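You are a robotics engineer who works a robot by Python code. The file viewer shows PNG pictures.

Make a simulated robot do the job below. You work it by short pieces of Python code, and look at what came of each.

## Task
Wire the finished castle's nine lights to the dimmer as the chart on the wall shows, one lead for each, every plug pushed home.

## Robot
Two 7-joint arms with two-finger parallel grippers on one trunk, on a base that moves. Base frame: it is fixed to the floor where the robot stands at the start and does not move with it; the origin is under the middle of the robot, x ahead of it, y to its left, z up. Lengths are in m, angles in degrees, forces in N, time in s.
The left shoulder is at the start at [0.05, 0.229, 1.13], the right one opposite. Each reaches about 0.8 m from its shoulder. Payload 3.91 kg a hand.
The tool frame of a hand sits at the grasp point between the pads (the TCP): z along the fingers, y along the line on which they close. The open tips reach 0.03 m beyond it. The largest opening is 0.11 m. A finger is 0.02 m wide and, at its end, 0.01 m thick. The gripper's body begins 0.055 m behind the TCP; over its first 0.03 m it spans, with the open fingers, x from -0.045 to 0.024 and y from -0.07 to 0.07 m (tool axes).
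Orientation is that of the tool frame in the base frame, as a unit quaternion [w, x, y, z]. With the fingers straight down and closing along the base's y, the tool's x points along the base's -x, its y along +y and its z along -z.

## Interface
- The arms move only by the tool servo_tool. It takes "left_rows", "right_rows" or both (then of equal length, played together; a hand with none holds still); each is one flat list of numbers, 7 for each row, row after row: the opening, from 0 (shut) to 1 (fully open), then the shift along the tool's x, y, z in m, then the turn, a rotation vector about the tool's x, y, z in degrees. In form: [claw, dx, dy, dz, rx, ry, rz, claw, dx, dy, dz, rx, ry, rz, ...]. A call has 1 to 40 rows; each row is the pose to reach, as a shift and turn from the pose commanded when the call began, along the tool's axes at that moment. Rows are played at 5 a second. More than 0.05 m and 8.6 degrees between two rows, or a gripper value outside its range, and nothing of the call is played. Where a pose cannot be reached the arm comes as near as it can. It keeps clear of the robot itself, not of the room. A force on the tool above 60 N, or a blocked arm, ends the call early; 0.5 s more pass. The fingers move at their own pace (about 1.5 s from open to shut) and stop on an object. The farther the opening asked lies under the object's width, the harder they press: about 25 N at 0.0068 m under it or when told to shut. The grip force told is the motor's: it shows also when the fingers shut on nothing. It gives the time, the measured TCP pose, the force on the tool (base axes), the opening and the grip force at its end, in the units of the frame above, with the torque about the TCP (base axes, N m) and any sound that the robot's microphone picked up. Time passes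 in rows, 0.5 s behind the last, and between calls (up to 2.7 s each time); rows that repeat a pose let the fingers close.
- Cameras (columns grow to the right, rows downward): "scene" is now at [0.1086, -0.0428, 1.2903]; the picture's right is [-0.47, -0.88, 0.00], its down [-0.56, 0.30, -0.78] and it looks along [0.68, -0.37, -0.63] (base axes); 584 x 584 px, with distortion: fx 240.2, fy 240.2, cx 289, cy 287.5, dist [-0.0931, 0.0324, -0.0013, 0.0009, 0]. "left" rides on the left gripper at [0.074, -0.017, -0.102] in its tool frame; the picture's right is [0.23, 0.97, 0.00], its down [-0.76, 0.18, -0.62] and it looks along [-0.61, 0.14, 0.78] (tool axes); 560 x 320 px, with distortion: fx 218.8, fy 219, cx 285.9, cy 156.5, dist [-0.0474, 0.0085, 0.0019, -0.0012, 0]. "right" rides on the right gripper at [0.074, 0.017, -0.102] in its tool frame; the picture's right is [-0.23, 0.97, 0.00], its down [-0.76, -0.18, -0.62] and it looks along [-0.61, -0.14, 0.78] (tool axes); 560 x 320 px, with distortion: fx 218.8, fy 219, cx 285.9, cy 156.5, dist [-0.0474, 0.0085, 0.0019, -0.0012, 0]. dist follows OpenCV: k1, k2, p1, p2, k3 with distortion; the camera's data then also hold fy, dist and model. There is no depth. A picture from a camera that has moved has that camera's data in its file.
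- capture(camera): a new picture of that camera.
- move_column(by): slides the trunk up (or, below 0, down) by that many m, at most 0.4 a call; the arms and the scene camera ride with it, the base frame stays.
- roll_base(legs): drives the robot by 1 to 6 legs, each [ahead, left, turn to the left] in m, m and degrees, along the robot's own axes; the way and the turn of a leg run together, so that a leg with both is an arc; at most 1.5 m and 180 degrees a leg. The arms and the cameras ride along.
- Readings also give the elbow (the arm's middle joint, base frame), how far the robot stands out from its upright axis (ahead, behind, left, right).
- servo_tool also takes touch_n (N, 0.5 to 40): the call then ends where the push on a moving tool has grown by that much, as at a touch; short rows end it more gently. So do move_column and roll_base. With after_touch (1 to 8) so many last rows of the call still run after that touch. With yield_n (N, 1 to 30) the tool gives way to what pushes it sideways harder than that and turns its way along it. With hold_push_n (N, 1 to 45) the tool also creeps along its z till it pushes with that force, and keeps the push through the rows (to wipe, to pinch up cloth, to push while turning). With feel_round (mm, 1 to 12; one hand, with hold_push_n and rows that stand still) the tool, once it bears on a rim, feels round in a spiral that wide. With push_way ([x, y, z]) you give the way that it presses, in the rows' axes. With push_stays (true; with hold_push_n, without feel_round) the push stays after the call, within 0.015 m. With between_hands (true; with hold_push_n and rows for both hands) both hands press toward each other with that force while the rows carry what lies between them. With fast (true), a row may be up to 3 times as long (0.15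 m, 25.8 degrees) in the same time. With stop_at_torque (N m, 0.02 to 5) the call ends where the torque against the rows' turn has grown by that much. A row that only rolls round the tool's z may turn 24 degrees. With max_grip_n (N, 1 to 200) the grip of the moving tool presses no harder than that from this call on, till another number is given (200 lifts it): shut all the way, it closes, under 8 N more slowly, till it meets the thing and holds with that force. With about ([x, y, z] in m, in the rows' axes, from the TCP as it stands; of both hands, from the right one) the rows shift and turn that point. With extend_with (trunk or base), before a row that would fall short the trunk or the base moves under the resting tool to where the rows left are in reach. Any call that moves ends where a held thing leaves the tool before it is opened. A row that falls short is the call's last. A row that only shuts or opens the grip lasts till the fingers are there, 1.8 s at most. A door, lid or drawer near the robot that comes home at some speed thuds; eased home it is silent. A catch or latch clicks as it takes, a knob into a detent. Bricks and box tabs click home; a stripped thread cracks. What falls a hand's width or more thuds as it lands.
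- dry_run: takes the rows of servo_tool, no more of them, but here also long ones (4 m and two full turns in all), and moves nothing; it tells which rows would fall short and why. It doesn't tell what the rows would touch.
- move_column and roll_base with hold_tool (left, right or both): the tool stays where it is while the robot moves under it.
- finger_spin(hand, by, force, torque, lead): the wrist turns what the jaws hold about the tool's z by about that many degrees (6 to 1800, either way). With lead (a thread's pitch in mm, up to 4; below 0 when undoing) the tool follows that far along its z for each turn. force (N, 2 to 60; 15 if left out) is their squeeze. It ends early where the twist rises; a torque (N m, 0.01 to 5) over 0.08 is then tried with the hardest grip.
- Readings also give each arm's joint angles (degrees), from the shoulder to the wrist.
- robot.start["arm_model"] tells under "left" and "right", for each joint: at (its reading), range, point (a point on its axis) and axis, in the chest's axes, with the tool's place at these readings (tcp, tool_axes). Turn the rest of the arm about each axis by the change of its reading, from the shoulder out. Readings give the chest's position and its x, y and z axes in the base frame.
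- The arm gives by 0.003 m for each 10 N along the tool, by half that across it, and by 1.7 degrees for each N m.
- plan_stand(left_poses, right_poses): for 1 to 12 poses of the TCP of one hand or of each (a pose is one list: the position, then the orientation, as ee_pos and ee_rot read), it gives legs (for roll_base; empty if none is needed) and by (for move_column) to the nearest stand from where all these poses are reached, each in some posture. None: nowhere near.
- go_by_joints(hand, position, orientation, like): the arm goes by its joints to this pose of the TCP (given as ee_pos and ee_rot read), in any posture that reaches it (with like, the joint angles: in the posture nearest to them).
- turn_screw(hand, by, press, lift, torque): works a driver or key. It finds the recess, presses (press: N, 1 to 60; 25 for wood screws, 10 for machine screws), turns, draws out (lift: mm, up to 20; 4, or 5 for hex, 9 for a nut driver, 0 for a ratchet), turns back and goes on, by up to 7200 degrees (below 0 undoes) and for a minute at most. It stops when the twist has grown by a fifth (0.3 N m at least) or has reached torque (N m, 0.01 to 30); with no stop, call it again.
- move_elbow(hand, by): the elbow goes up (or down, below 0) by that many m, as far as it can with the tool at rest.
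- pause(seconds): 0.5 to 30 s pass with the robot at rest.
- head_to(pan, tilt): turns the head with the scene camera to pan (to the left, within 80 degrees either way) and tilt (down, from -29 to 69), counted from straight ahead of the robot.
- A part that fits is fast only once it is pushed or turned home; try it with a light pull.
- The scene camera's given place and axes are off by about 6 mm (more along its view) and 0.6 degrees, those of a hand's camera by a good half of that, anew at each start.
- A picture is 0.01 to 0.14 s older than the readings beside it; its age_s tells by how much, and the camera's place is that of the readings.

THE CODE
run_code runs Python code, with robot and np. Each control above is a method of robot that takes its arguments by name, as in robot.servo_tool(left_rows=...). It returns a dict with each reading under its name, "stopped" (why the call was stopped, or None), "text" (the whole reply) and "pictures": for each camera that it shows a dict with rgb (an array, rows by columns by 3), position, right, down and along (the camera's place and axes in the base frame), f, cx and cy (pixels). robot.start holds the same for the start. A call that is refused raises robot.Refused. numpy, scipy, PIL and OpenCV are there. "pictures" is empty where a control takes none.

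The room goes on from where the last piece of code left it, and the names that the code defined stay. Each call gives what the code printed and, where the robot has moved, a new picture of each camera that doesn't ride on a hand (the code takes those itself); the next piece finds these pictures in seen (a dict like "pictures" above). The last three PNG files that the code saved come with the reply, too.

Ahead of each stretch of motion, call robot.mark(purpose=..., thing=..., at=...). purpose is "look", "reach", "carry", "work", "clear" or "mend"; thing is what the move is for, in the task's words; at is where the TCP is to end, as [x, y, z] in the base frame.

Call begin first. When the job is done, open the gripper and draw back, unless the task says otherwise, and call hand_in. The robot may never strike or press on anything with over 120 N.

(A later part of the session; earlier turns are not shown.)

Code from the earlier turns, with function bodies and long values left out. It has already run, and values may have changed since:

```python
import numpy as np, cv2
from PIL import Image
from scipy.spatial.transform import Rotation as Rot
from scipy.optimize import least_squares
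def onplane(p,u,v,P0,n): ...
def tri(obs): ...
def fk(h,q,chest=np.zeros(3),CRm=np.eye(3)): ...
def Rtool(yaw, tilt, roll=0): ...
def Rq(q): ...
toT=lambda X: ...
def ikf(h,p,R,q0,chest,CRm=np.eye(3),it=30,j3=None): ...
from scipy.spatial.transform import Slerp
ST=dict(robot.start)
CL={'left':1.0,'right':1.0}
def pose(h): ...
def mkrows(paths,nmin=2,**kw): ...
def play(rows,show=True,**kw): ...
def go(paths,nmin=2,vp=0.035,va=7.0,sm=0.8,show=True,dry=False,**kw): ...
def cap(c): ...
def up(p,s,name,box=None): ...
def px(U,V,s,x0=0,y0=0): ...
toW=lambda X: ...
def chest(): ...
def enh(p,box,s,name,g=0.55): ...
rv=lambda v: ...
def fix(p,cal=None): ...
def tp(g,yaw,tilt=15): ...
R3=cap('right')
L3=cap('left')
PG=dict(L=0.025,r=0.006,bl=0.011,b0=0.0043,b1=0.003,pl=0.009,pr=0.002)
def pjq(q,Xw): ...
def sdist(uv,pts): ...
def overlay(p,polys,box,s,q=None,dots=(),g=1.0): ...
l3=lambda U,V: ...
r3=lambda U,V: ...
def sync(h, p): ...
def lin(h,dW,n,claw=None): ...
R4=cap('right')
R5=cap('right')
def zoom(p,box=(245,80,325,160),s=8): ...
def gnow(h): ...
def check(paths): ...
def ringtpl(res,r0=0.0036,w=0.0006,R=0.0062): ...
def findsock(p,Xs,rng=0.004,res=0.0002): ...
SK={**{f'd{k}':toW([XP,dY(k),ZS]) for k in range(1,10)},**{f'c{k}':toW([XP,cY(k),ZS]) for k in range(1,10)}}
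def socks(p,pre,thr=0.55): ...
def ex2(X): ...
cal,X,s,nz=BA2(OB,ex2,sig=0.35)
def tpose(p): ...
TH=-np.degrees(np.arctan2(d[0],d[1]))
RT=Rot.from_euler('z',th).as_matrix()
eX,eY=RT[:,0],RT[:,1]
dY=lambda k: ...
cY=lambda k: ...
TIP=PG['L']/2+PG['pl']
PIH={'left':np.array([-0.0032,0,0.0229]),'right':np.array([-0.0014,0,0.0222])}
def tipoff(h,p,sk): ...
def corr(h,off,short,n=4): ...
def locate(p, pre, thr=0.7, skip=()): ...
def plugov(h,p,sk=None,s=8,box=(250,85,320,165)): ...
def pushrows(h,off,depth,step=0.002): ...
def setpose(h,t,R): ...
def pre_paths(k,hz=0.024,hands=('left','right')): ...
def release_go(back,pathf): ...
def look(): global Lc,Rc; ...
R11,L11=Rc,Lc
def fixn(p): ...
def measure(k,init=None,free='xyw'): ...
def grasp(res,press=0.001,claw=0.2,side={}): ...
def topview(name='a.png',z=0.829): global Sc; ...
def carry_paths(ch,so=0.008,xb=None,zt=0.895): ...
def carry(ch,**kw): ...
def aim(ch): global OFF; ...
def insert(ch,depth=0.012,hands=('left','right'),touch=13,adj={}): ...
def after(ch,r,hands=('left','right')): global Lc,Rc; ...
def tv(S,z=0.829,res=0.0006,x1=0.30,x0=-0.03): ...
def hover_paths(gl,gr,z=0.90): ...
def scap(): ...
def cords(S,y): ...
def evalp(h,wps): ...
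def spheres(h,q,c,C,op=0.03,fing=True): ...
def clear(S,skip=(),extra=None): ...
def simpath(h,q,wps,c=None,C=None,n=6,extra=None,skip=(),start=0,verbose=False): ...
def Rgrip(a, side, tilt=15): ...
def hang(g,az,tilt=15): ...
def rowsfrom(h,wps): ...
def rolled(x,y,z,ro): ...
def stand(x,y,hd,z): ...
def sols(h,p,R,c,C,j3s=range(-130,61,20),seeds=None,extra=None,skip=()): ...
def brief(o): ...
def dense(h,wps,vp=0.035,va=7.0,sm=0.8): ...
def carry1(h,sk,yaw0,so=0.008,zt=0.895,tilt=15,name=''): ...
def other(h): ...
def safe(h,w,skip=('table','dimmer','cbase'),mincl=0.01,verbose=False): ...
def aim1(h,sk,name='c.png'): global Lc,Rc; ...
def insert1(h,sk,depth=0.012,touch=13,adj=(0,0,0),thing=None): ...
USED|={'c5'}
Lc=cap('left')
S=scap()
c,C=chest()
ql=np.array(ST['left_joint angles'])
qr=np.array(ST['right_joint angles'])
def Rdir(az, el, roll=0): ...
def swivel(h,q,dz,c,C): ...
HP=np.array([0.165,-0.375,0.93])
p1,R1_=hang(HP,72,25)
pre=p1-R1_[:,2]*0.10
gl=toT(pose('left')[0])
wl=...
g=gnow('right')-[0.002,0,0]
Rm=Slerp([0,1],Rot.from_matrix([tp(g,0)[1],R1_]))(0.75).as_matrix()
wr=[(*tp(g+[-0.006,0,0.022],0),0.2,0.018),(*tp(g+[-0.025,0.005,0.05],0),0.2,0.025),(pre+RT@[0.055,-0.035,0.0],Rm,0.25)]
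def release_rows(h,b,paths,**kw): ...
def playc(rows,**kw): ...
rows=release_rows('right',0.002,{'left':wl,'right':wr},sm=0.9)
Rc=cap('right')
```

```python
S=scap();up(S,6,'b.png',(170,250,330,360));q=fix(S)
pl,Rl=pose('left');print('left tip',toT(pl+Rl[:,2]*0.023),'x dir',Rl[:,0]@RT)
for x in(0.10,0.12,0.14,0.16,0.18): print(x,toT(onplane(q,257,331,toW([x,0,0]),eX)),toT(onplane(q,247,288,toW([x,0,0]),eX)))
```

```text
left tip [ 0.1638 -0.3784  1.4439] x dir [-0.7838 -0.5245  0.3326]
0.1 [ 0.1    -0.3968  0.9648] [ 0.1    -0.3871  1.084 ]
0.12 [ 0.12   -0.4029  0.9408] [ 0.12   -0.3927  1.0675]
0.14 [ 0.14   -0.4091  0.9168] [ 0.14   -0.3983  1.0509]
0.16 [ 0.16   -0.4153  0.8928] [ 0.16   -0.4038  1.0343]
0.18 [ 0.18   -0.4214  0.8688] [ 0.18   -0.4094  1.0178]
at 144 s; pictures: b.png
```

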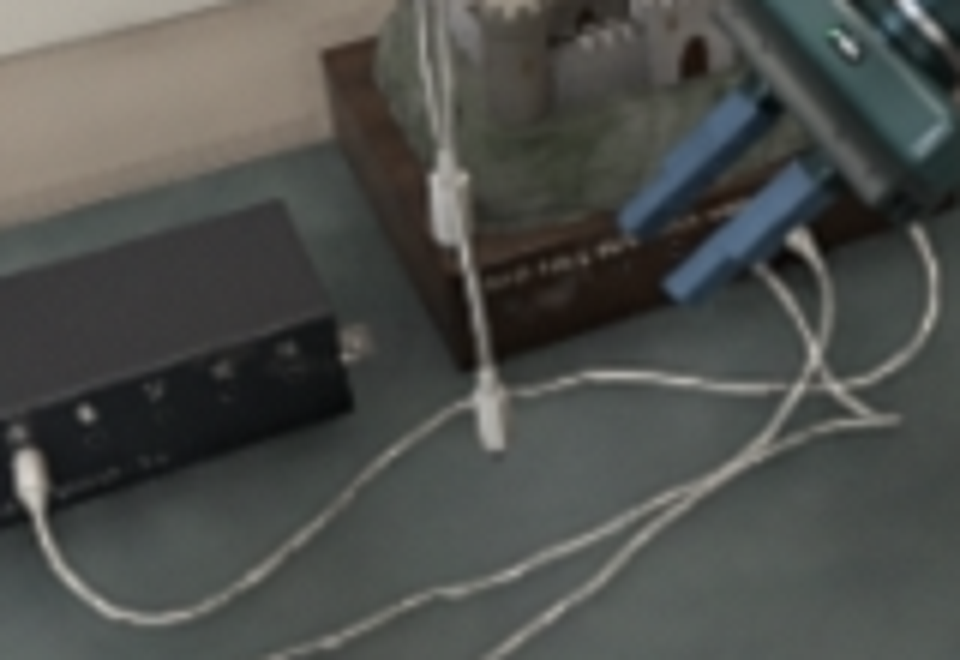

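```python
HP=np.array([0.125,-0.404,0.935]);p1,R1_=hang(HP,84,25)
w=[(p1-R1_[:,2]*0.075+R1_[:,1]*0.045,R1_,0.3)];safe('right',w+[(p1-R1_[:,2]*0.03,R1_),(p1,R1_)],verbose=True)
robot.mark(purpose='reach',thing='hanging plug of the fourth lead',at=list(w[-1][0]))
go({'right':w});V1=cap('right');S=scap();up(V1,2.5,'a.png')
print(pjq(fix(V1),toW(HP)))
```

```text
[ 27.  43. -14.  87. 109. -84. 110.] elbow [-0.149 -0.693  0.991] wrist [ 0.143 -0.665  1.055] (26.31477320999214, 6) (0.050997066468509836, 'wall:2')
    [ 18.  43. -13.  99. 106. -76. 114.] elbow [-0.182 -0.693  0.973] wrist [ 0.102 -0.619  1.036] (26.31477320999214, 6) (0.050997066468509836, 'wall:2')
    [ 18.  40. -17.  99. 102. -74. 115.] elbow [-0.176 -0.68   0.964] wrist [ 0.105 -0.592  1.023] (26.31477320999214, 6) (0.050997066468509836, 'wall:2')
right [ 18.  40. -17.  99. 102. -74. 115.] ((26.31477320999214, 6), (0.050997066468509836, 'wall:2'))
t 146.5 stopped: None
  extra {"right joints allow a turn about the tool's z of": [70.0, -280.0]}
  left [0.5997, -0.3306, 1.4476] F [-0.3, -0.5, -0.7] op 0.0022 25.5 q [105.  10. -50.  84.  75. -57. 131.] elb [0.5115, 0.0564, 1.2759]
  right [0.5918, -0.4645, 0.975] F [0.6, -0.1, 0.2] op 0.0325 0.1 q [ 27.  45. -15.  87. 110. -83. 110.] elb [0.2608, -0.6324, 0.9953]
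[[237.4544  96.4741]]
at 147 s; pictures: scene, a.png
```

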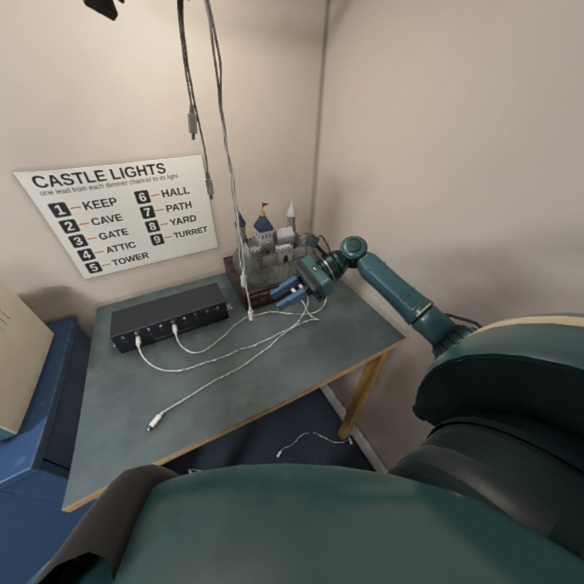

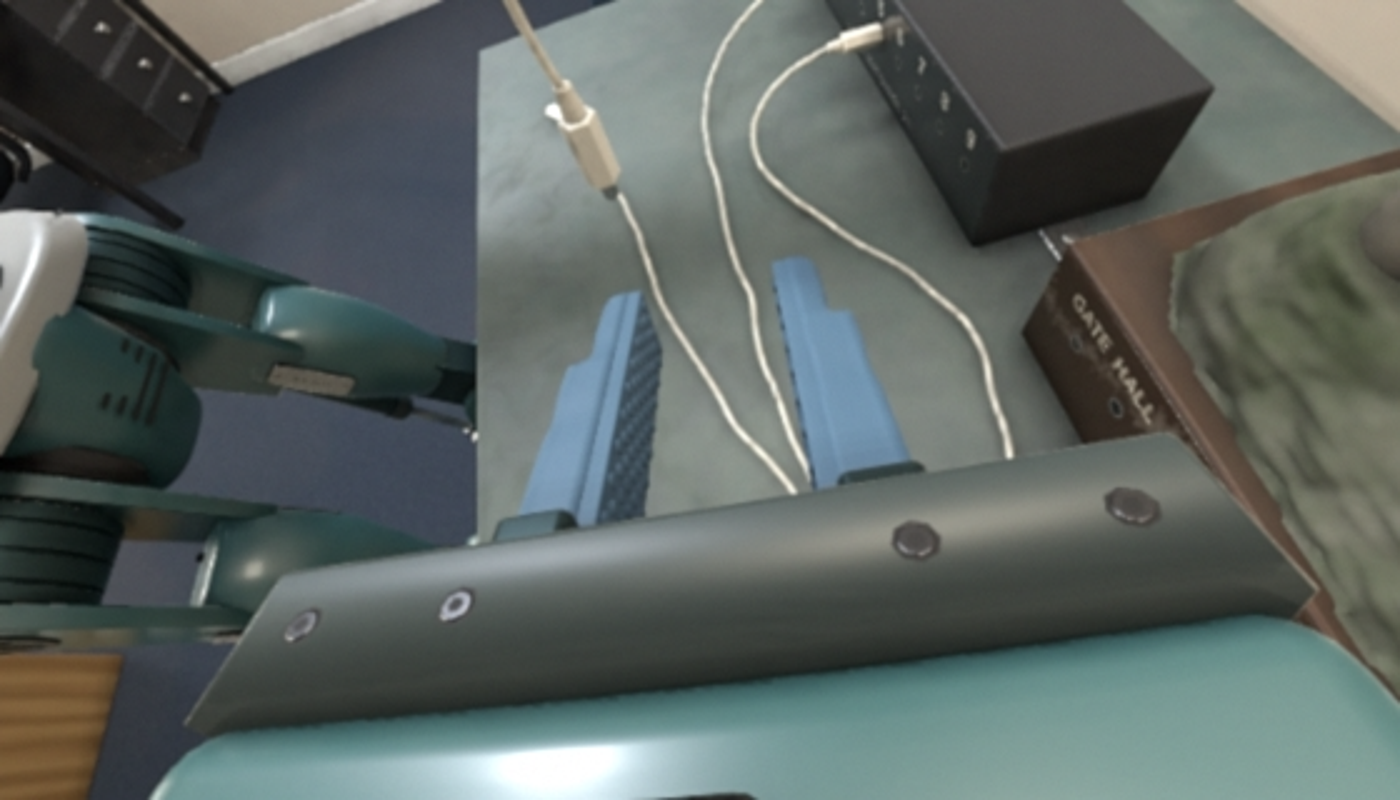

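```python
seq=[cap('right') for i in range(6)]
Image.fromarray(np.hstack([zoom(p,(190,0,290,130),2) for p in seq])).resize((1400,303)).save('a.png')
```

```text
at 152 s; pictures: a.png
```

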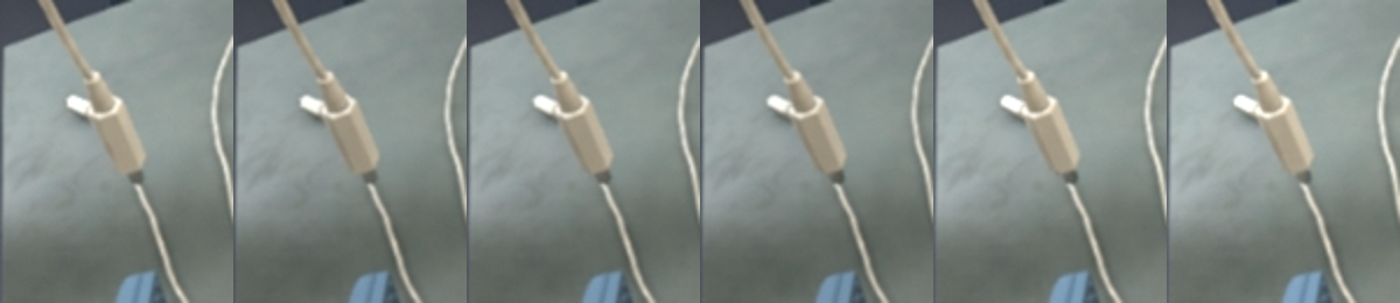

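```python
from scipy.ndimage import gaussian_filter
def axisfrom(a0,t1,t2):
    a0=a0/np.linalg.norm(a0);e1=np.cross(a0,[1,0,0.] if abs(a0[0])<0.8 else [0,1.,0]);e1/=np.linalg.norm(e1);e2=np.cross(a0,e1);a=a0+t1*e1+t2*e2;return a/np.linalg.norm(a)
def parts3(c,a,ref,roll):
    G=PG;s=ref-a*(ref@a);s=s/np.linalg.norm(s);u=np.cross(a,s)
    def ring(x,r,n,ph=0): t=ph+np.arange(n)*2*np.pi/n;return c+a*x+r*(np.outer(np.cos(t),s)+np.outer(np.sin(t),u))
    h=G['L']/2
    return [np.r_[ring(h,G['r'],6,roll),ring(-h,G['r'],6,roll)],np.r_[ring(-h,G['b0'],12),ring(-h-G['bl'],G['b1'],12)],np.r_[ring(h,G['pr'],10),ring(h+G['pl']-0.001,G['pr'],10),ring(h+G['pl'],0.001,6)]]
def matte(p,q,parts,mg,band,cut=None):
    I=p['rgb'].astype(float);pp=[pjq(q,v) for v in parts];al=np.vstack(pp[:2])
    lo=np.maximum(np.floor(al.min(0)-mg-4),0).astype(int);hi=np.minimum(np.ceil(al.max(0)+mg+4),[I.shape[1]-1,I.shape[0]-1]).astype(int)
    U,V=np.meshgrid(np.arange(lo[0],hi[0]+1),np.arange(lo[1],hi[1]+1));pts=np.c_[U.ravel(),V.ravel()];J=I[lo[1]:hi[1]+1,lo[0]:hi[0]+1]
    sd=np.minimum(sdist(pp[0],pts),sdist(pp[1],pts)).reshape(U.shape);sp=sdist(pp[2],pts).reshape(U.shape)
    def fill(m,s): m=m.astype(float);return np.stack([gaussian_filter(J[...,i]*m,s) for i in range(3)],-1)/(gaussian_filter(m,s)[...,None]+1e-12)
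    inner=min(band,-sd.min()*0.55)
    F=fill(sd<-inner,1.5+band*0.5);B=fill((sd>band)&(sp>1),1.5+band*0.6);D=F-B;n2=(D**2).sum(-1)
    w=np.clip(((J-B)*D).sum(-1)/(n2+1),0,1);wt=np.clip(np.sqrt(n2)/70,0,1)
    k=(np.abs(sd)<mg)&~((sp<1)&(sd>-0.5))
    if cut is not None: k&=cut(pts).reshape(U.shape)
    k=k.ravel();return pts[k],w.ravel()[k],wt.ravel()[k]
def fit3(views,c0,a0,ref=None,roll0=None,sd_pose=0.0006,prior=None):
    # views: (picture, posed camera, weight). returns centre, axis, roll
    ref=eX if ref is None else ref;best=None;nv=len(views)
    for r0_ in([0,0.35,0.7] if roll0 is None else [roll0]):
        x=np.r_[np.zeros(5),r0_*10,np.zeros(3*nv)]
        mk=lambda x:(c0+x[:3]*0.001,axisfrom(a0,x[3]*0.03,x[4]*0.03),x[5]*0.1)
        for bl,mg,band in((1.2,5,3),(0.6,3,1.8),(0.45,2.5,1.4),(0.45,2.5,1.4)):
            c,a,ro=mk(x);M=[matte(p,q,parts3(c+x[6+3*i:9+3*i]*0.001,a,ref,ro),mg if p['cam']!='scene' else mg*0.7,band if p['cam']!='scene' else band*0.8) for i,(p,q,_) in enumerate(views)]
            def f(x):
                c,a,ro=mk(x);r=[]
                for i,((p,q,wv),(pts,w,wt)) in enumerate(zip(views,M)):
                    P_=parts3(c+x[6+3*i:9+3*i]*0.001,a,ref,ro);sd=np.minimum(sdist(pjq(q,P_[0]),pts),sdist(pjq(q,P_[1]),pts))
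                    r.append((1/(1+np.exp(np.clip(sd/bl,-30,30)))-w)*wt*wv)
                    r.append(x[6+3*i:9+3*i]*0.001/(sd_pose*(2.5 if p['cam']=='scene' else 1))*0.35)
                r.append(x[:5]*0.01)
                if prior is not None: r.append(prior(c,a))
                return np.concatenate(r)
            s=least_squares(f,x,loss='soft_l1',f_scale=0.3,max_nfev=25);x=s.x
        if best is None or s.cost<best[0]: best=(s.cost,x.copy())
    x=best[1];c,a,ro=mk(x);offs=x[6:].reshape(-1,3)*0.001
    ims_=[]
    for (p,q,_),o in zip(views,offs):
        u=pjq(q,c)[0].astype(int);hw=40 if p['cam']!='scene' else 20
        ims_.append(overlay(p,parts3(c+o,a,ref,ro),(u[0]-hw,u[1]-hw,u[0]+hw,u[1]+hw),240//hw,q=q))
    Image.fromarray(np.hstack(ims_)).save('c.png');print('fit',toT(c),'axis',(a@RT).round(3),'roll',round(np.degrees(ro)%60),'cost',round(best[0],2),'offs',(offs@RT*1000).round(1).tolist())
    return c,a,ro,offs
V1=seq[-1];S=scap();up(S,6,'b.png',(170,250,330,360))
c0,e=tri([(fix(V1),190+120/1.167/2*1,135/1.167/2),(fix(S),250,314)]);print(toT(c0),e)
```

```text
[ 0.1442 -0.3997  0.9701] [0.0013, 0.0013]
at 155 s; pictures: b.png
```

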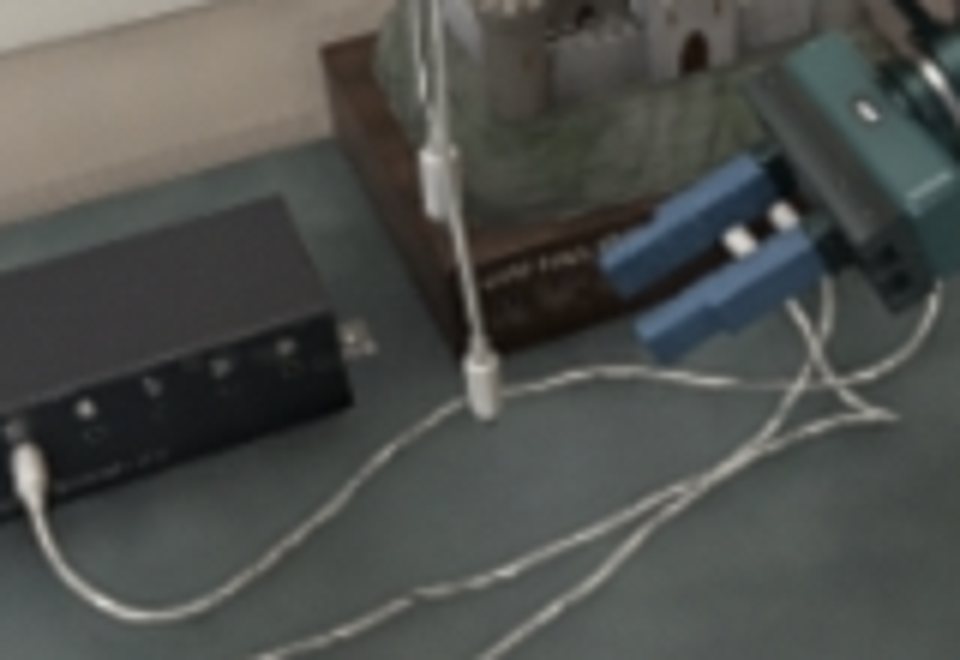

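```python
c0,e=tri([(fix(V1),241.3,58.5),(fix(S),*px(483,388,6,170,250))])
print(locate(V1,'c',0.7,skip=USED))
c1,a1,ro,_=fit3([(V1,fixn(V1),1),(S,fix(S),0.7)],c0,np.array([0,0,-1.]))
PH=np.array([-0.002,0,0.0185])   # where the plug centre is to sit in the hand
def Hpose(c,a,az,tilt):
    R=Rgrip(a,RT@[np.cos(np.radians(az)),np.sin(np.radians(az)),0],tilt);return c-R@PH,R
p1,R1_=Hpose(c1,a1,80,22);setpose('right',*tpose(V1))
w=[(p1-R1_[:,2]*0.05+R1_[:,1]*0.008,R1_,0.3,0.02),(p1-R1_[:,2]*0.024,R1_,0.3,0.012)];safe('right',w+[(p1,R1_)])
robot.mark(purpose='reach',thing='hanging plug of the fourth lead',at=list(p1))
go({'right':w},sm=0.5);V2=cap('right');up(V2,2.5,'a.png');S2=scap()
c2,a2,ro,offs=fit3([(V1,fixn(V1),1),(V2,fixn(V2),1),(S2,fix(S2),0.7)],c1,a1)
```

```text
(['c2'], array([0.7, 2.3, 0.8]), np.float64(0.05890437034048546))
fit [ 0.1444 -0.4018  0.9735] axis [-0.013  0.019 -1.   ] roll 51 cost 4.13 offs [[-0.1, -0.2, -0.0], [0.5, 2.8, 0.1]]
right [ 22.  41. -16. 101. 105. -70. 120.] ((33.64529865406686, 6), (0.04509277110867878, 'wall:2'))
t 156.6 stopped: None
  extra {"right joints allow a turn about the tool's z of": [60.0, -290.0]}
  left [0.5998, -0.3305, 1.4476] F [0.6, -0.5, 0.2] op 0.0022 24.9 q [105.  10. -50.  84.  75. -57. 131.] elb [0.5115, 0.0564, 1.2759]
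  right [0.575, -0.4111, 0.9881] F [0.7, 0.0, -0.9] op 0.0325 0.1 q [ 21.  44. -14. 100. 108. -72. 119.] elb [0.2377, -0.625, 0.9792]
fit [ 0.1441 -0.4034  0.9732] axis [-0.01  0.01 -1.  ] roll 56 cost 8.67 offs [[0.4, 0.4, 0.8], [-0.9, -1.6, -1.0], [0.5, 4.4, 0.1]]
at 158 s; pictures: scene, a.png, c.png
```

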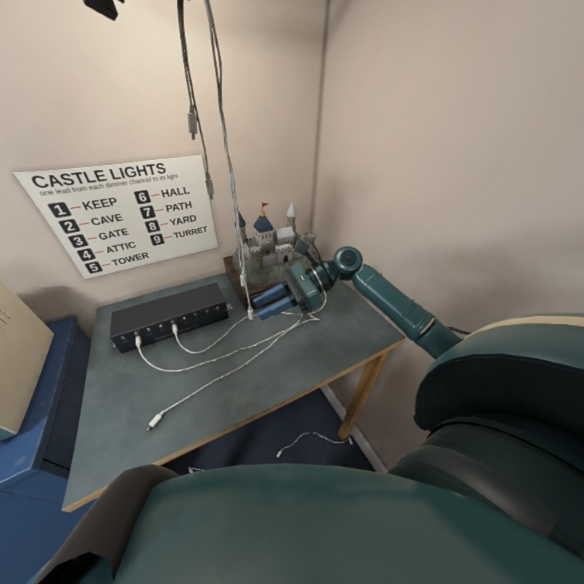

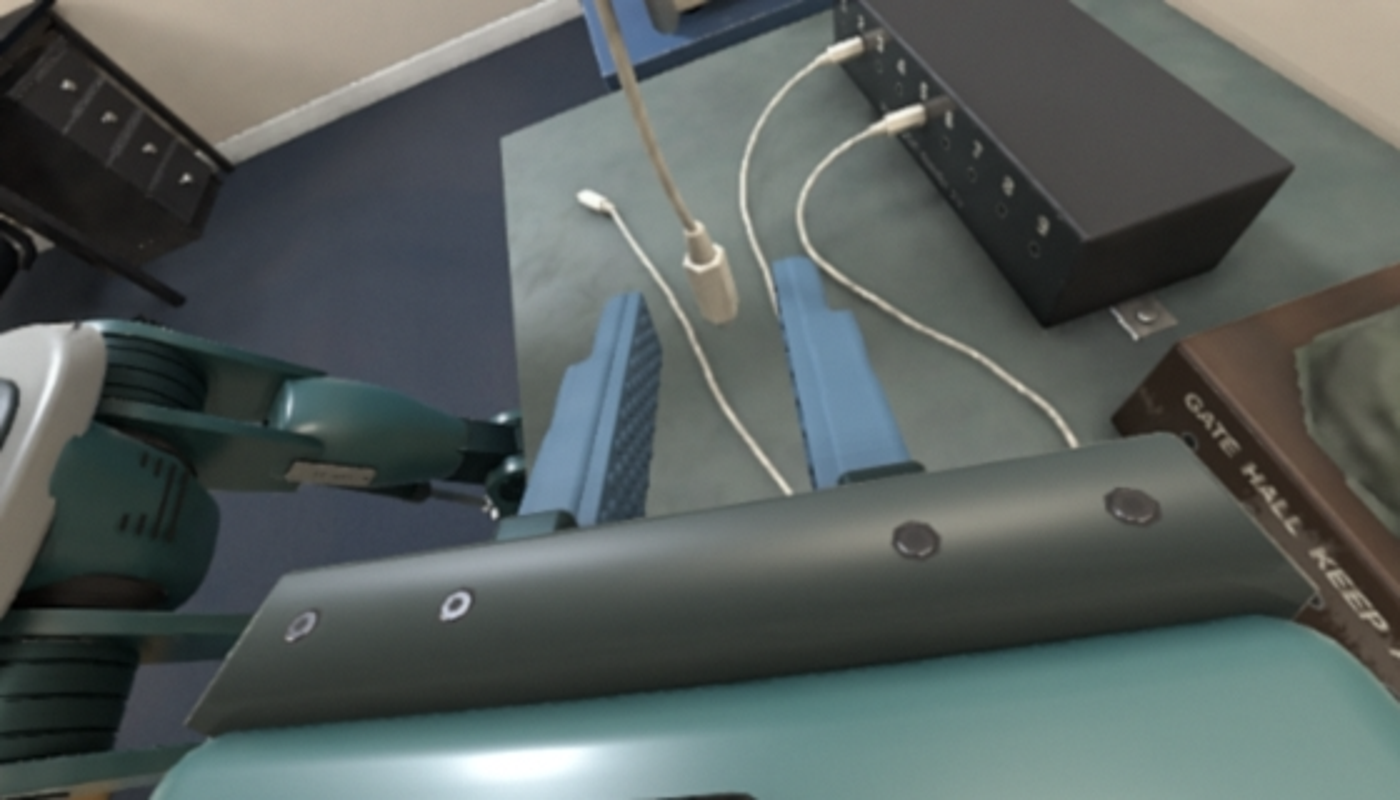

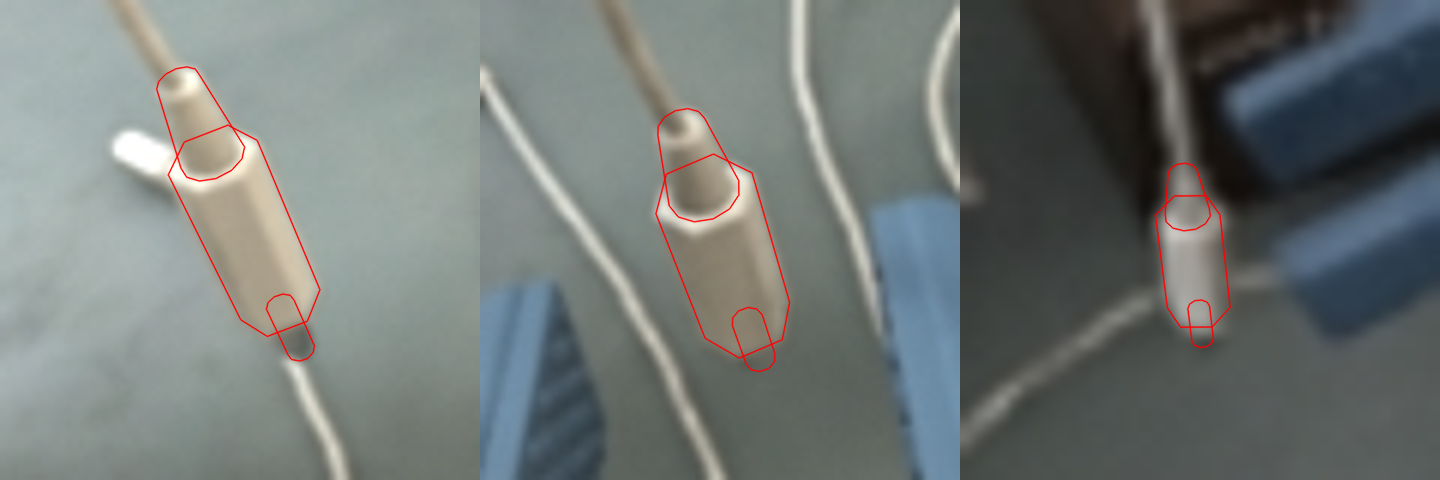

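```python
for nm,p,n in(('R11',R11,'R2'),('R11',R11,'R3'),('R4',R4,'R1'),('R5',R5,'R1'),('R3',R3,'R3'),('L11',L11,'L2'),('L3',L3,'L1')):
    q=fixn(p);sg=1 if n[0]=='L' else -1
    c,a,ro,o=fit3([(p,q,1)],X[n],sg*eY,ref=eX,roll0=0.0);d=c+o[0]-X[n];r_=X[n]-q['position'];r_/=np.linalg.norm(r_)
    print('   ',nm,n,'along ray %.1f'%(d@r_*1000),'across %.1f'%(np.linalg.norm(d-(d@r_)*r_)*1000),'pitch %.1f'%np.degrees(np.arcsin(a[2])))
V1.pop('nz',None)
c,a,ro,o=fit3([(V2,fixn(V2),1)],c2+offs[1],a2)
c,a,ro,o=fit3([(V1,fixn(V1),1),(V2,fixn(V2),1)],c2+offs[1],a2)
t,R=tpose(V2);Image.fromarray(overlay(S2,[],(235,280,305,335),14,dots=[t+R@[x,y*ST['right_opening']/2,0.0252] for x in(-0.0092,0.0092) for y in(-1,1)])).save('a.png')
```

```text
fit [ 0.2202 -0.75    0.8308] axis [-0.014 -1.    -0.028] roll 57 cost 3.7 offs [[-0.0, 0.0, 0.0]]
    R11 R2 along ray -0.9 across 0.4 pitch -1.6
fit [ 0.1908 -0.7334  0.8267] axis [ 0.037 -0.997  0.073] roll 49 cost 3.93 offs [[-0.0, -0.0, -0.0]]
    R11 R3 along ray 4.1 across 0.6 pitch 4.2
fit [ 0.262  -0.7388  0.8306] axis [ 0.007 -1.    -0.029] roll 56 cost 4.08 offs [[0.0, 0.0, 0.0]]
    R4 R1 along ray -0.4 across 0.3 pitch -1.7
fit [ 0.2621 -0.7387  0.8309] axis [ 0.008 -1.    -0.026] roll 55 cost 4.12 offs [[0.0, 0.0, 0.0]]
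    R5 R1 along ray -0.7 across 0.4 pitch -1.5
fit [ 0.1879 -0.7375  0.8215] axis [ 0.121 -0.972  0.2  ] roll 45 cost 3.51 offs [[-0.0, -0.0, -0.0]]
    R3 R3 along ray 11.3 across 0.3 pitch 11.6
fit [ 0.2284 -0.12    0.8233] axis [-0.026  1.    -0.012] roll 35 cost 10.61 offs [[-0.1, 0.0, -0.0]]
    L11 L2 along ray 8.9 across 0.8 pitch -0.7
fit [ 0.2596 -0.1034  0.8154] axis [-0.034  0.99   0.14 ] roll 30 cost 5.86 offs [[-0.0, 0.0, 0.3]]
    L3 L1 along ray 18.0 across 1.1 pitch 8.1
fit [ 0.1433 -0.4012  0.968 ] axis [-0.009 -0.06  -0.998] roll 58 cost 3.37 offs [[-0.0, 0.0, 0.0]]
fit [ 0.1435 -0.4052  0.9729] axis [-0.009  0.003 -1.   ] roll 55 cost 6.66 offs [[0.3, 0.2, 0.1], [-0.3, -0.2, -0.1]]
at 158 s; pictures: c.png, a.png
```

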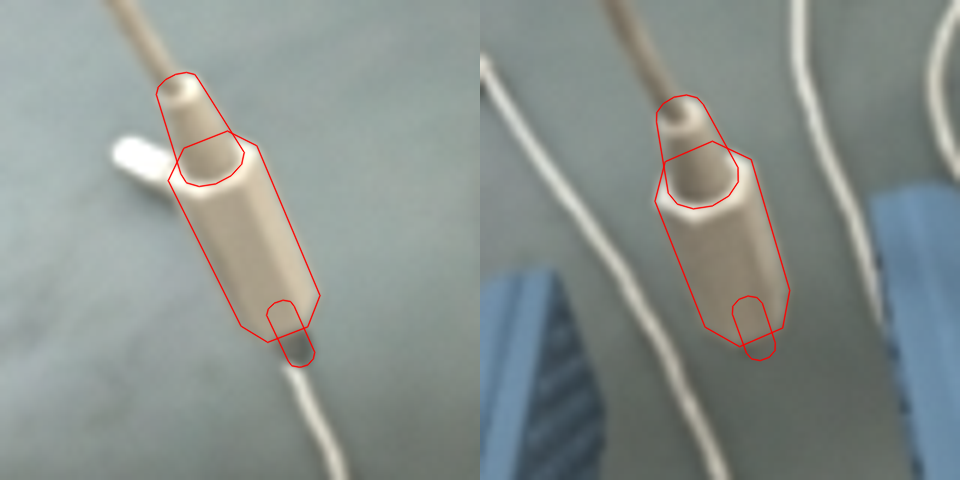

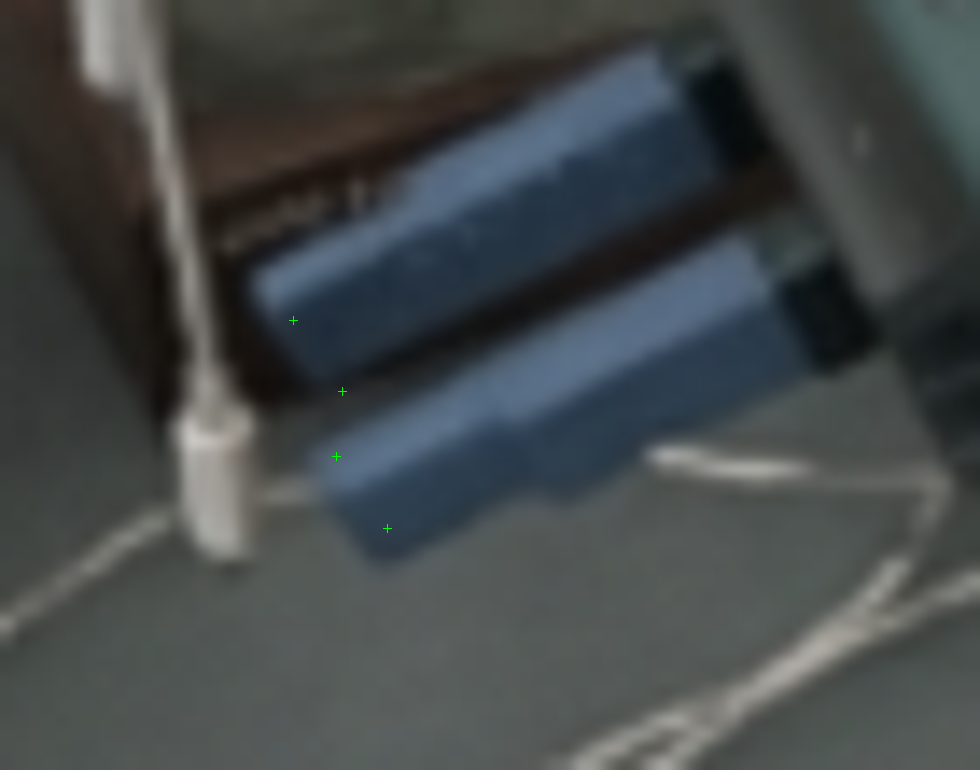

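```python
cB=c+o[1];p1,R1_=Hpose(cB,a,80,22);setpose('right',*tpose(V2))
rows=mkrows({'right':[(p1,R1_,0.25,0.008)]})['right'];last=rows[-1].copy();last[0]=0
robot.mark(purpose='reach',thing='hanging plug of the fourth lead',at=list(p1))
play({'right':np.vstack([rows,rows[-1],last])})
Rg=cap('right');t,R=tpose(Rg);print('plug in hand by kinematics',(cB-t)@R,a@R)
def axt(tl): return np.array([-np.cos(np.radians(tl)),0,np.sin(np.radians(tl))])
HOLD={'right':(PH.copy(),axt(22)),'left':(PIH['left'].copy(),axt(15))}
def plugov(h,p,sk=None,s=8,box=(250,85,320,165)):
    t,R=tpose(p);q=fixn(p);c_,a_=HOLD[h]
    return overlay(p,parts3(t+R@c_,R@a_,R[:,1],0),box,s,q=q,dots=[SK[sk]] if sk else [],g=0.7)
def tipoff(h,p,sk):
    t,R=tpose(p);c_,a_=HOLD[h];tip=t+R@(c_+a_*TIP);return (SK[sk]-tip)@RT,(R@a_)@RT
Image.fromarray(np.hstack([plugov('right',Rg),zoom(Rg,(250,85,320,165))])).save('c.png')
```

```text
t 160.0 stopped: None
  extra {'left_mean force': [0.15, -0.2, -0.35], 'right_mean force': [-0.12, -0.26, -0.12], "right joints allow a turn about the tool's z of": [50.0, -290.0]}
  left [0.5998, -0.3305, 1.4476] F [0.5, 0.8, -0.2] op 0.0022 24.3 q [105.  10. -50.  84.  75. -57. 131.] elb [0.5115, 0.0564, 1.2759]
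  right [0.5797, -0.3921, 0.9825] F [0.2, 0.1, 0.3] op 0.0104 25.2 q [ 22.  42. -16. 101. 105. -70. 120.] elb [0.2458, -0.6195, 0.9754]
plug in hand by kinematics [-0.0026  0.0013  0.0202] [-0.9273 -0.      0.3743]
at 160 s; pictures: scene, c.png
```

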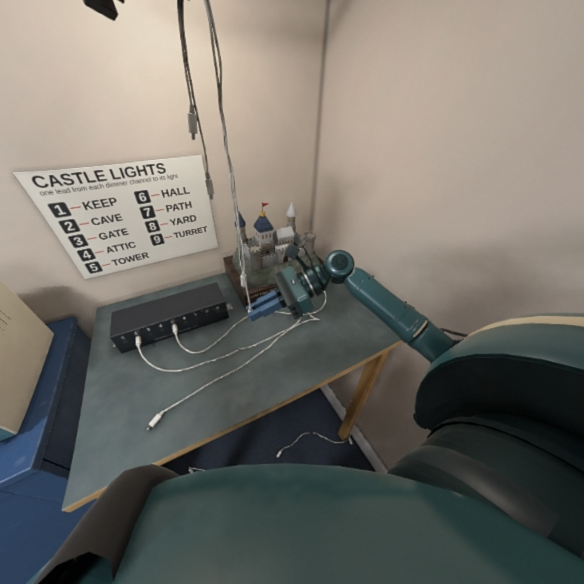

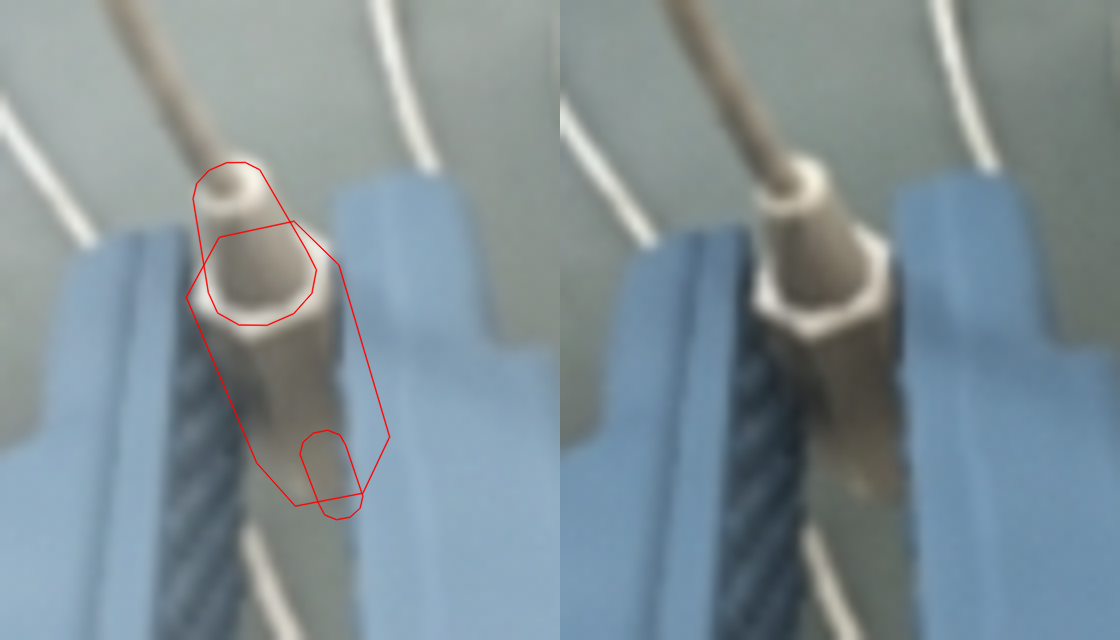

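```python
HOLD['right']=(np.array([-0.002,0,0.0192]),axt(22))
def inpose(h,sk,so,dz=0.0,dyaw=0,back=0):
    c_,a_=HOLD[h];tl=np.degrees(np.arctan2(a_[2],-a_[0]));R=Rtool(TH+dyaw,tl)
    return SK[sk]-eX*(so+back)+[0,0,dz]-R@(c_+a_*TIP),R
def blend(R0_,R1_,s): return Slerp([0,1],Rot.from_matrix([R0_,R1_]))(s).as_matrix()
p0,R0_=pose('right');pe,Re=inpose('right','c2',0.009)
wr=[(p0+(pe-p0)*0.3+[0,0,0.005],blend(R0_,Re,0.35),0),(inpose('right','c2',0.009,0.028,0,0.022)[0],blend(R0_,Re,0.95),0),(*inpose('right','c2',0.013,0.003),0,0.014),(pe,Re,0,0.006)]
pl,Rl=pose('left');e_=toW([0.125,-0.36,1.26])
wl=[(pl+(e_-pl)*0.75,Rl,0,0.02),(e_,Rl,0,0.005)]
safe('right',wr);safe('left',wl)
robot.mark(purpose='carry',thing='plug for HALL',at=list(pe))
go({'right':wr,'left':wl},sm=0.7);aim1('right','c2')
```

```text
right [ 53.  38. -57.  84.  48. -77.  38.] ((22.984994795911874, 6), (0.049857907883987626, 'castle:17'))
left [ 81.  20. -59. 113.  50. -49. 147.] ((24.58992994968034, 7), (0.08964593926075938, 'oven:2'))
t 165.7 stopped: None
  extra {"left joints allow a turn about the tool's z of": [360.0, -60.0], "right joints allow a turn about the tool's z of": [190.0, -220.0]}
  left [0.5747, -0.3301, 1.2592] F [-0.6, -0.7, 0.7] op 0.0022 24.5 q [ 81.  20. -60. 113.  50. -49. 147.] elb [0.5174, 0.1092, 1.1513]
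  right [0.6953, -0.4781, 0.8809] F [-0.5, 0.3, -0.1] op 0.0104 24.4 q [ 53.  38. -56.  84.  47. -77.  38.] elb [0.3558, -0.6032, 1.0428]
right (['c1', 'c4', 'c7'], array([-0.7, -0.3,  0.2]), np.float64(0.041948319244170314)) off [ 7.4  0.7 -0.8] axis [ 1.    -0.008  0.002] F [-0.5  0.2 -0.1]
at 166 s; pictures: scene, a.png, c.png
```

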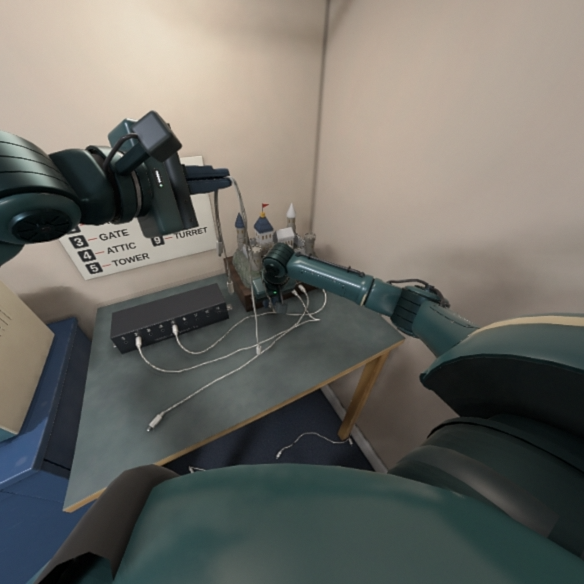

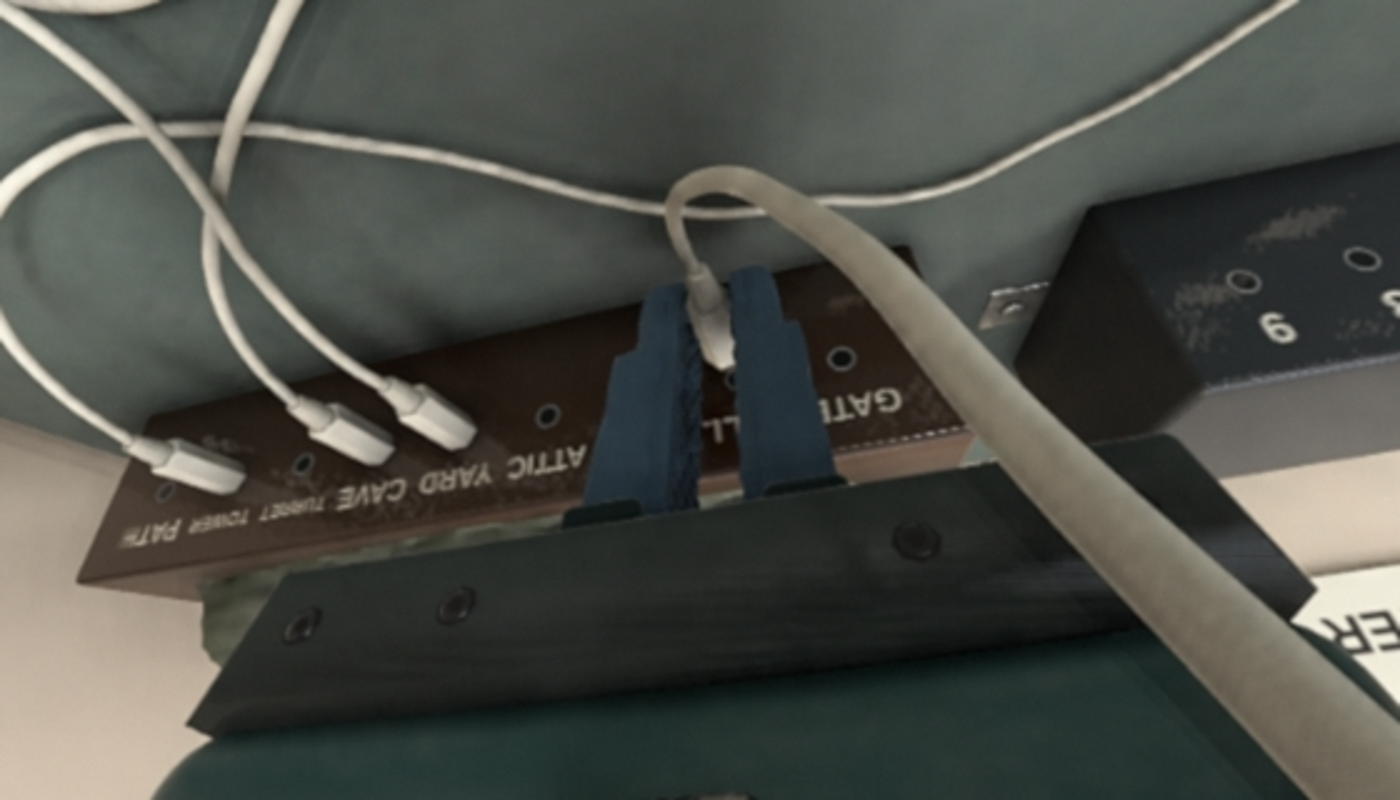

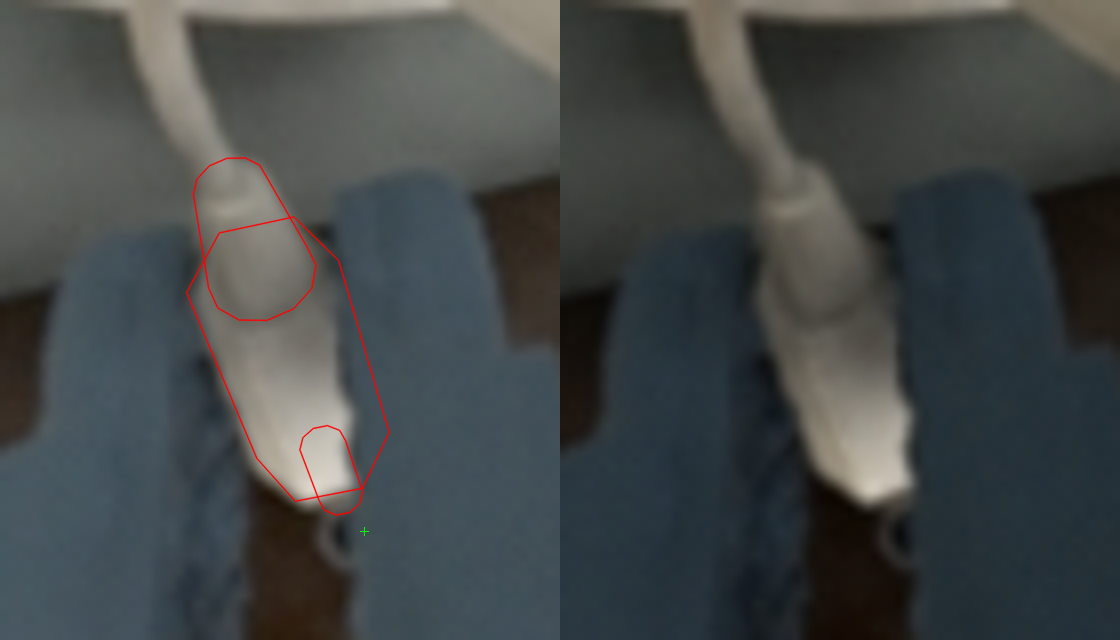

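```python
r=insert1('right','c2',adj=(0,0,0.0005),touch=11,thing='plug into HALL')
```

```text
t 169.2 stopped: None
  extra {"right joints allow a turn about the tool's z of": [190.0, -220.0], 'heard': 'snap'}
  left [0.5726, -0.3295, 1.2606] F [0.1, 0.9, -0.7] op 0.0022 25.1 q [ 81.  20. -60. 113.  50. -49. 147.] elb [0.5174, 0.1092, 1.1513]
  right [0.7087, -0.4791, 0.8824] F [-7.9, 0.4, 0.9] op 0.0104 25.1 q [ 55.  35. -56.  79.  48. -77.  36.] elb [0.3659, -0.5931, 1.044]
right (['c4', 'c7'], array([-0.3,  0.3, -0.4]), np.float64(0.05712893673222652)) off [-6.8 -0.5 -1.6] axis [ 1.    -0.009 -0.006] F [-7.9 -0.5  0.9]
at 170 s; pictures: scene, a.png, c.png
```

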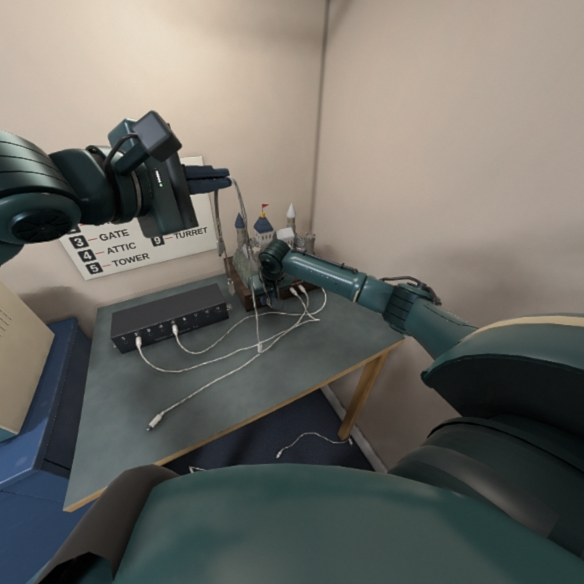

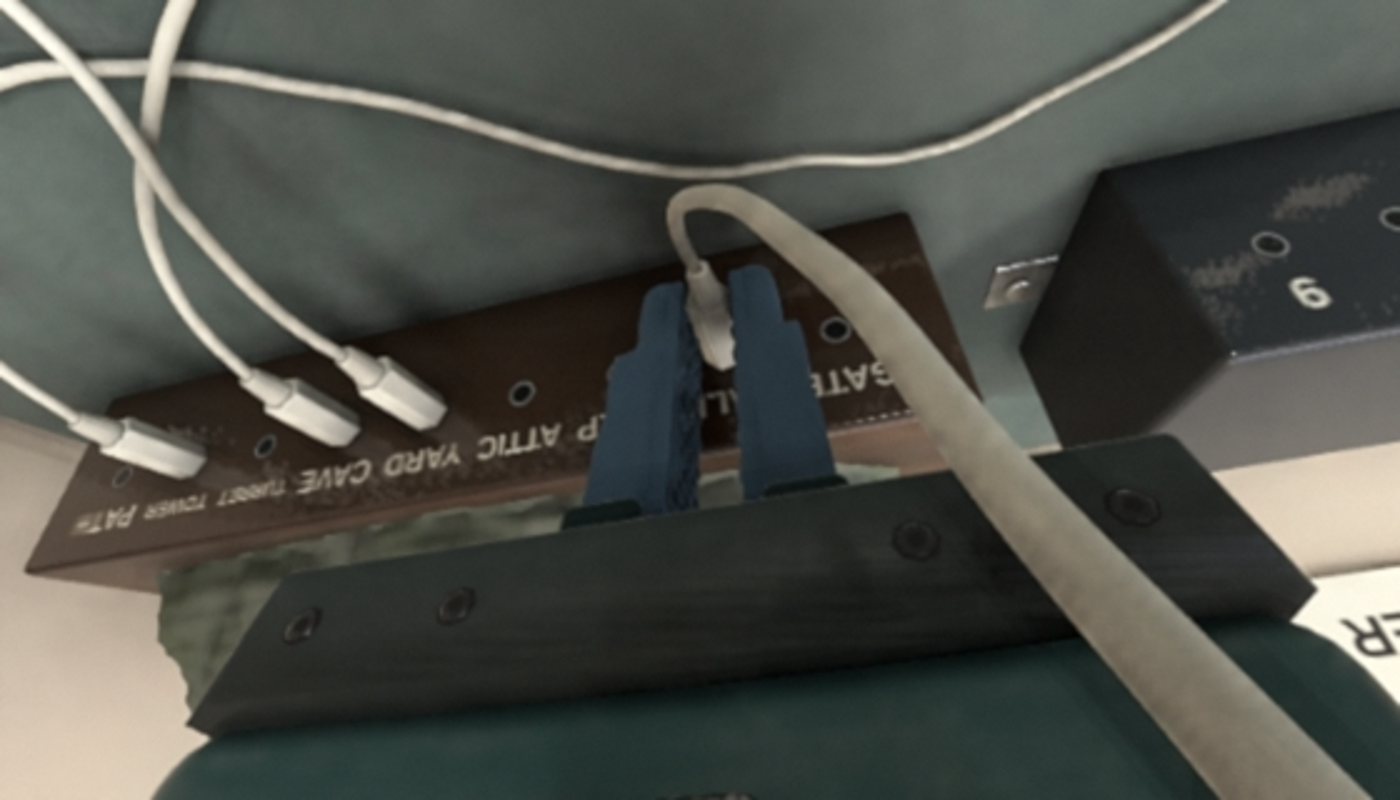

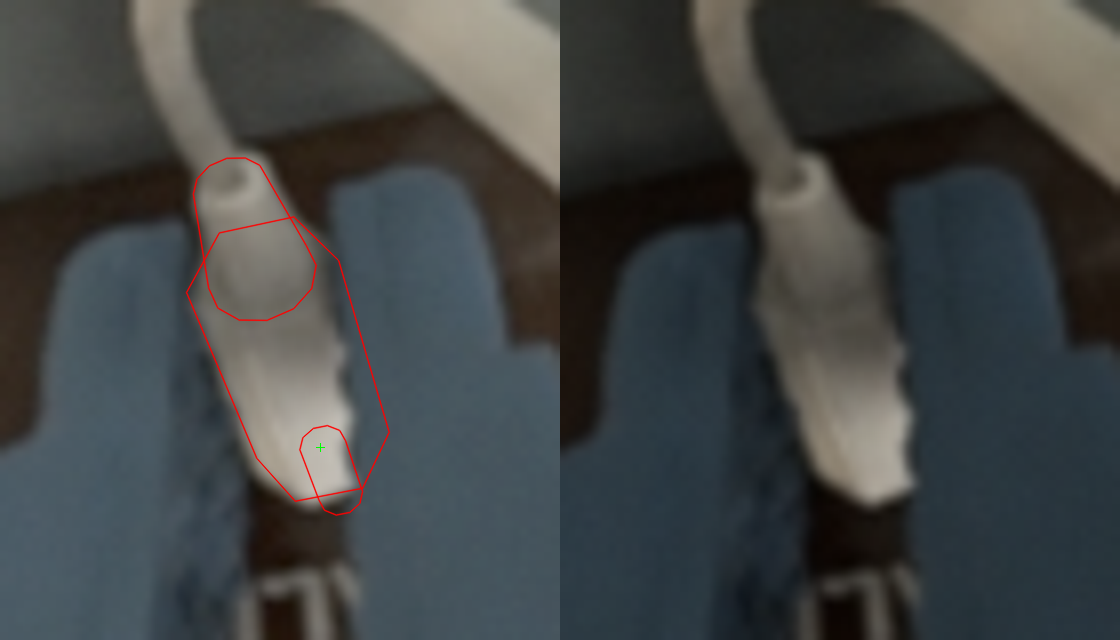

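```python
USED|={'c2'}
S=scap();q=fix(S);up(S,6,'b.png',(200,270,340,380))
HP=toT(onplane(q,260,348,toW([0.118,0,0]),eX))+[0,-0.005,0];print(HP)
p1,R1_=hang(HP,84,25);p0,R0_=pose('right');p0=p0-eX*0.002
v1=p1-R1_[:,2]*0.075+R1_[:,1]*0.04
w=[(p0+RT@[-0.006,0,0.022],R0_,0.2,0.018),(p0+RT@[-0.03,-0.02,0.05],blend(R0_,R1_,0.1),0.2,0.025),(v1+RT@[0.025,-0.02,0.012],blend(R0_,R1_,0.7),0.3),(v1,R1_,0.3)]
safe('right',w+[(p1-R1_[:,2]*0.03,R1_),(p1,R1_)],verbose=True)
robot.mark(purpose='reach',thing='hanging plug of the fifth lead',at=list(v1))
playc(release_rows('right',0.002,{'right':w},sm=0.8))
V1=cap('right');up(V1,2.5,'a.png');print(pjq(fix(V1),toW(HP)))
```

```text
[ 0.118  -0.4102  0.8797]
    [ 56.  36. -55.  81.  48. -79.  36.] elbow [-0.05  -0.653  1.05 ] wrist [ 0.203 -0.493  1.078] (35.673233686441534, 6) (0.033942331839516046, 'castle:17')
    [ 56.  40. -50.  84.  58. -86.  41.] elbow [-0.06  -0.672  1.059] wrist [ 0.199 -0.528  1.113] (28.705755561989477, 6) (0.033942331839516046, 'castle:17')
    [ 39.  45. -27.  79.  96. -92.  80.] elbow [-0.114 -0.695  1.021] wrist [ 0.18  -0.651  1.068] (21.29663001612687, 6) (0.033942331839516046, 'castle:17')
    [ 22.  45. -17.  83. 111. -80. 101.] elbow [-0.168 -0.698  0.985] wrist [ 0.131 -0.67   1.   ] (21.29663001612687, 6) (0.033942331839516046, 'castle:17')
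    [ 14.  44. -18.  94. 108. -72. 104.] elbow [-0.197 -0.696  0.971] wrist [ 0.095 -0.626  0.981] (21.29663001612687, 6) (0.033942331839516046, 'castle:17')
    [ 15.  41. -21.  94. 105. -70. 105.] elbow [-0.19  -0.682  0.96 ] wrist [ 0.098 -0.599  0.968] (21.29663001612687, 6) (0.033942331839516046, 'castle:17')
right [ 15.  41. -21.  94. 105. -70. 105.] ((21.29663001612687, 6), (0.033942331839516046, 'castle:17'))
t 178.3 stopped: None
  extra {"right joints allow a turn about the tool's z of": [80.0, -270.0]}
  left [0.574, -0.3298, 1.2597] F [0.6, 0.2, -1.1] op 0.0022 24.9 q [ 81.  20. -60. 113.  50. -49. 147.] elb [0.5156, 0.1083, 1.1496]
  right [0.5786, -0.4692, 0.9193] F [-0.4, 0.1, 0.4] op 0.0326 0.1 q [ 22.  46. -18.  84. 112. -79. 101.] elb [0.239, -0.632, 0.9856]
[[244.2505  93.5687]]
at 179 s; pictures: scene, b.png, a.png
```

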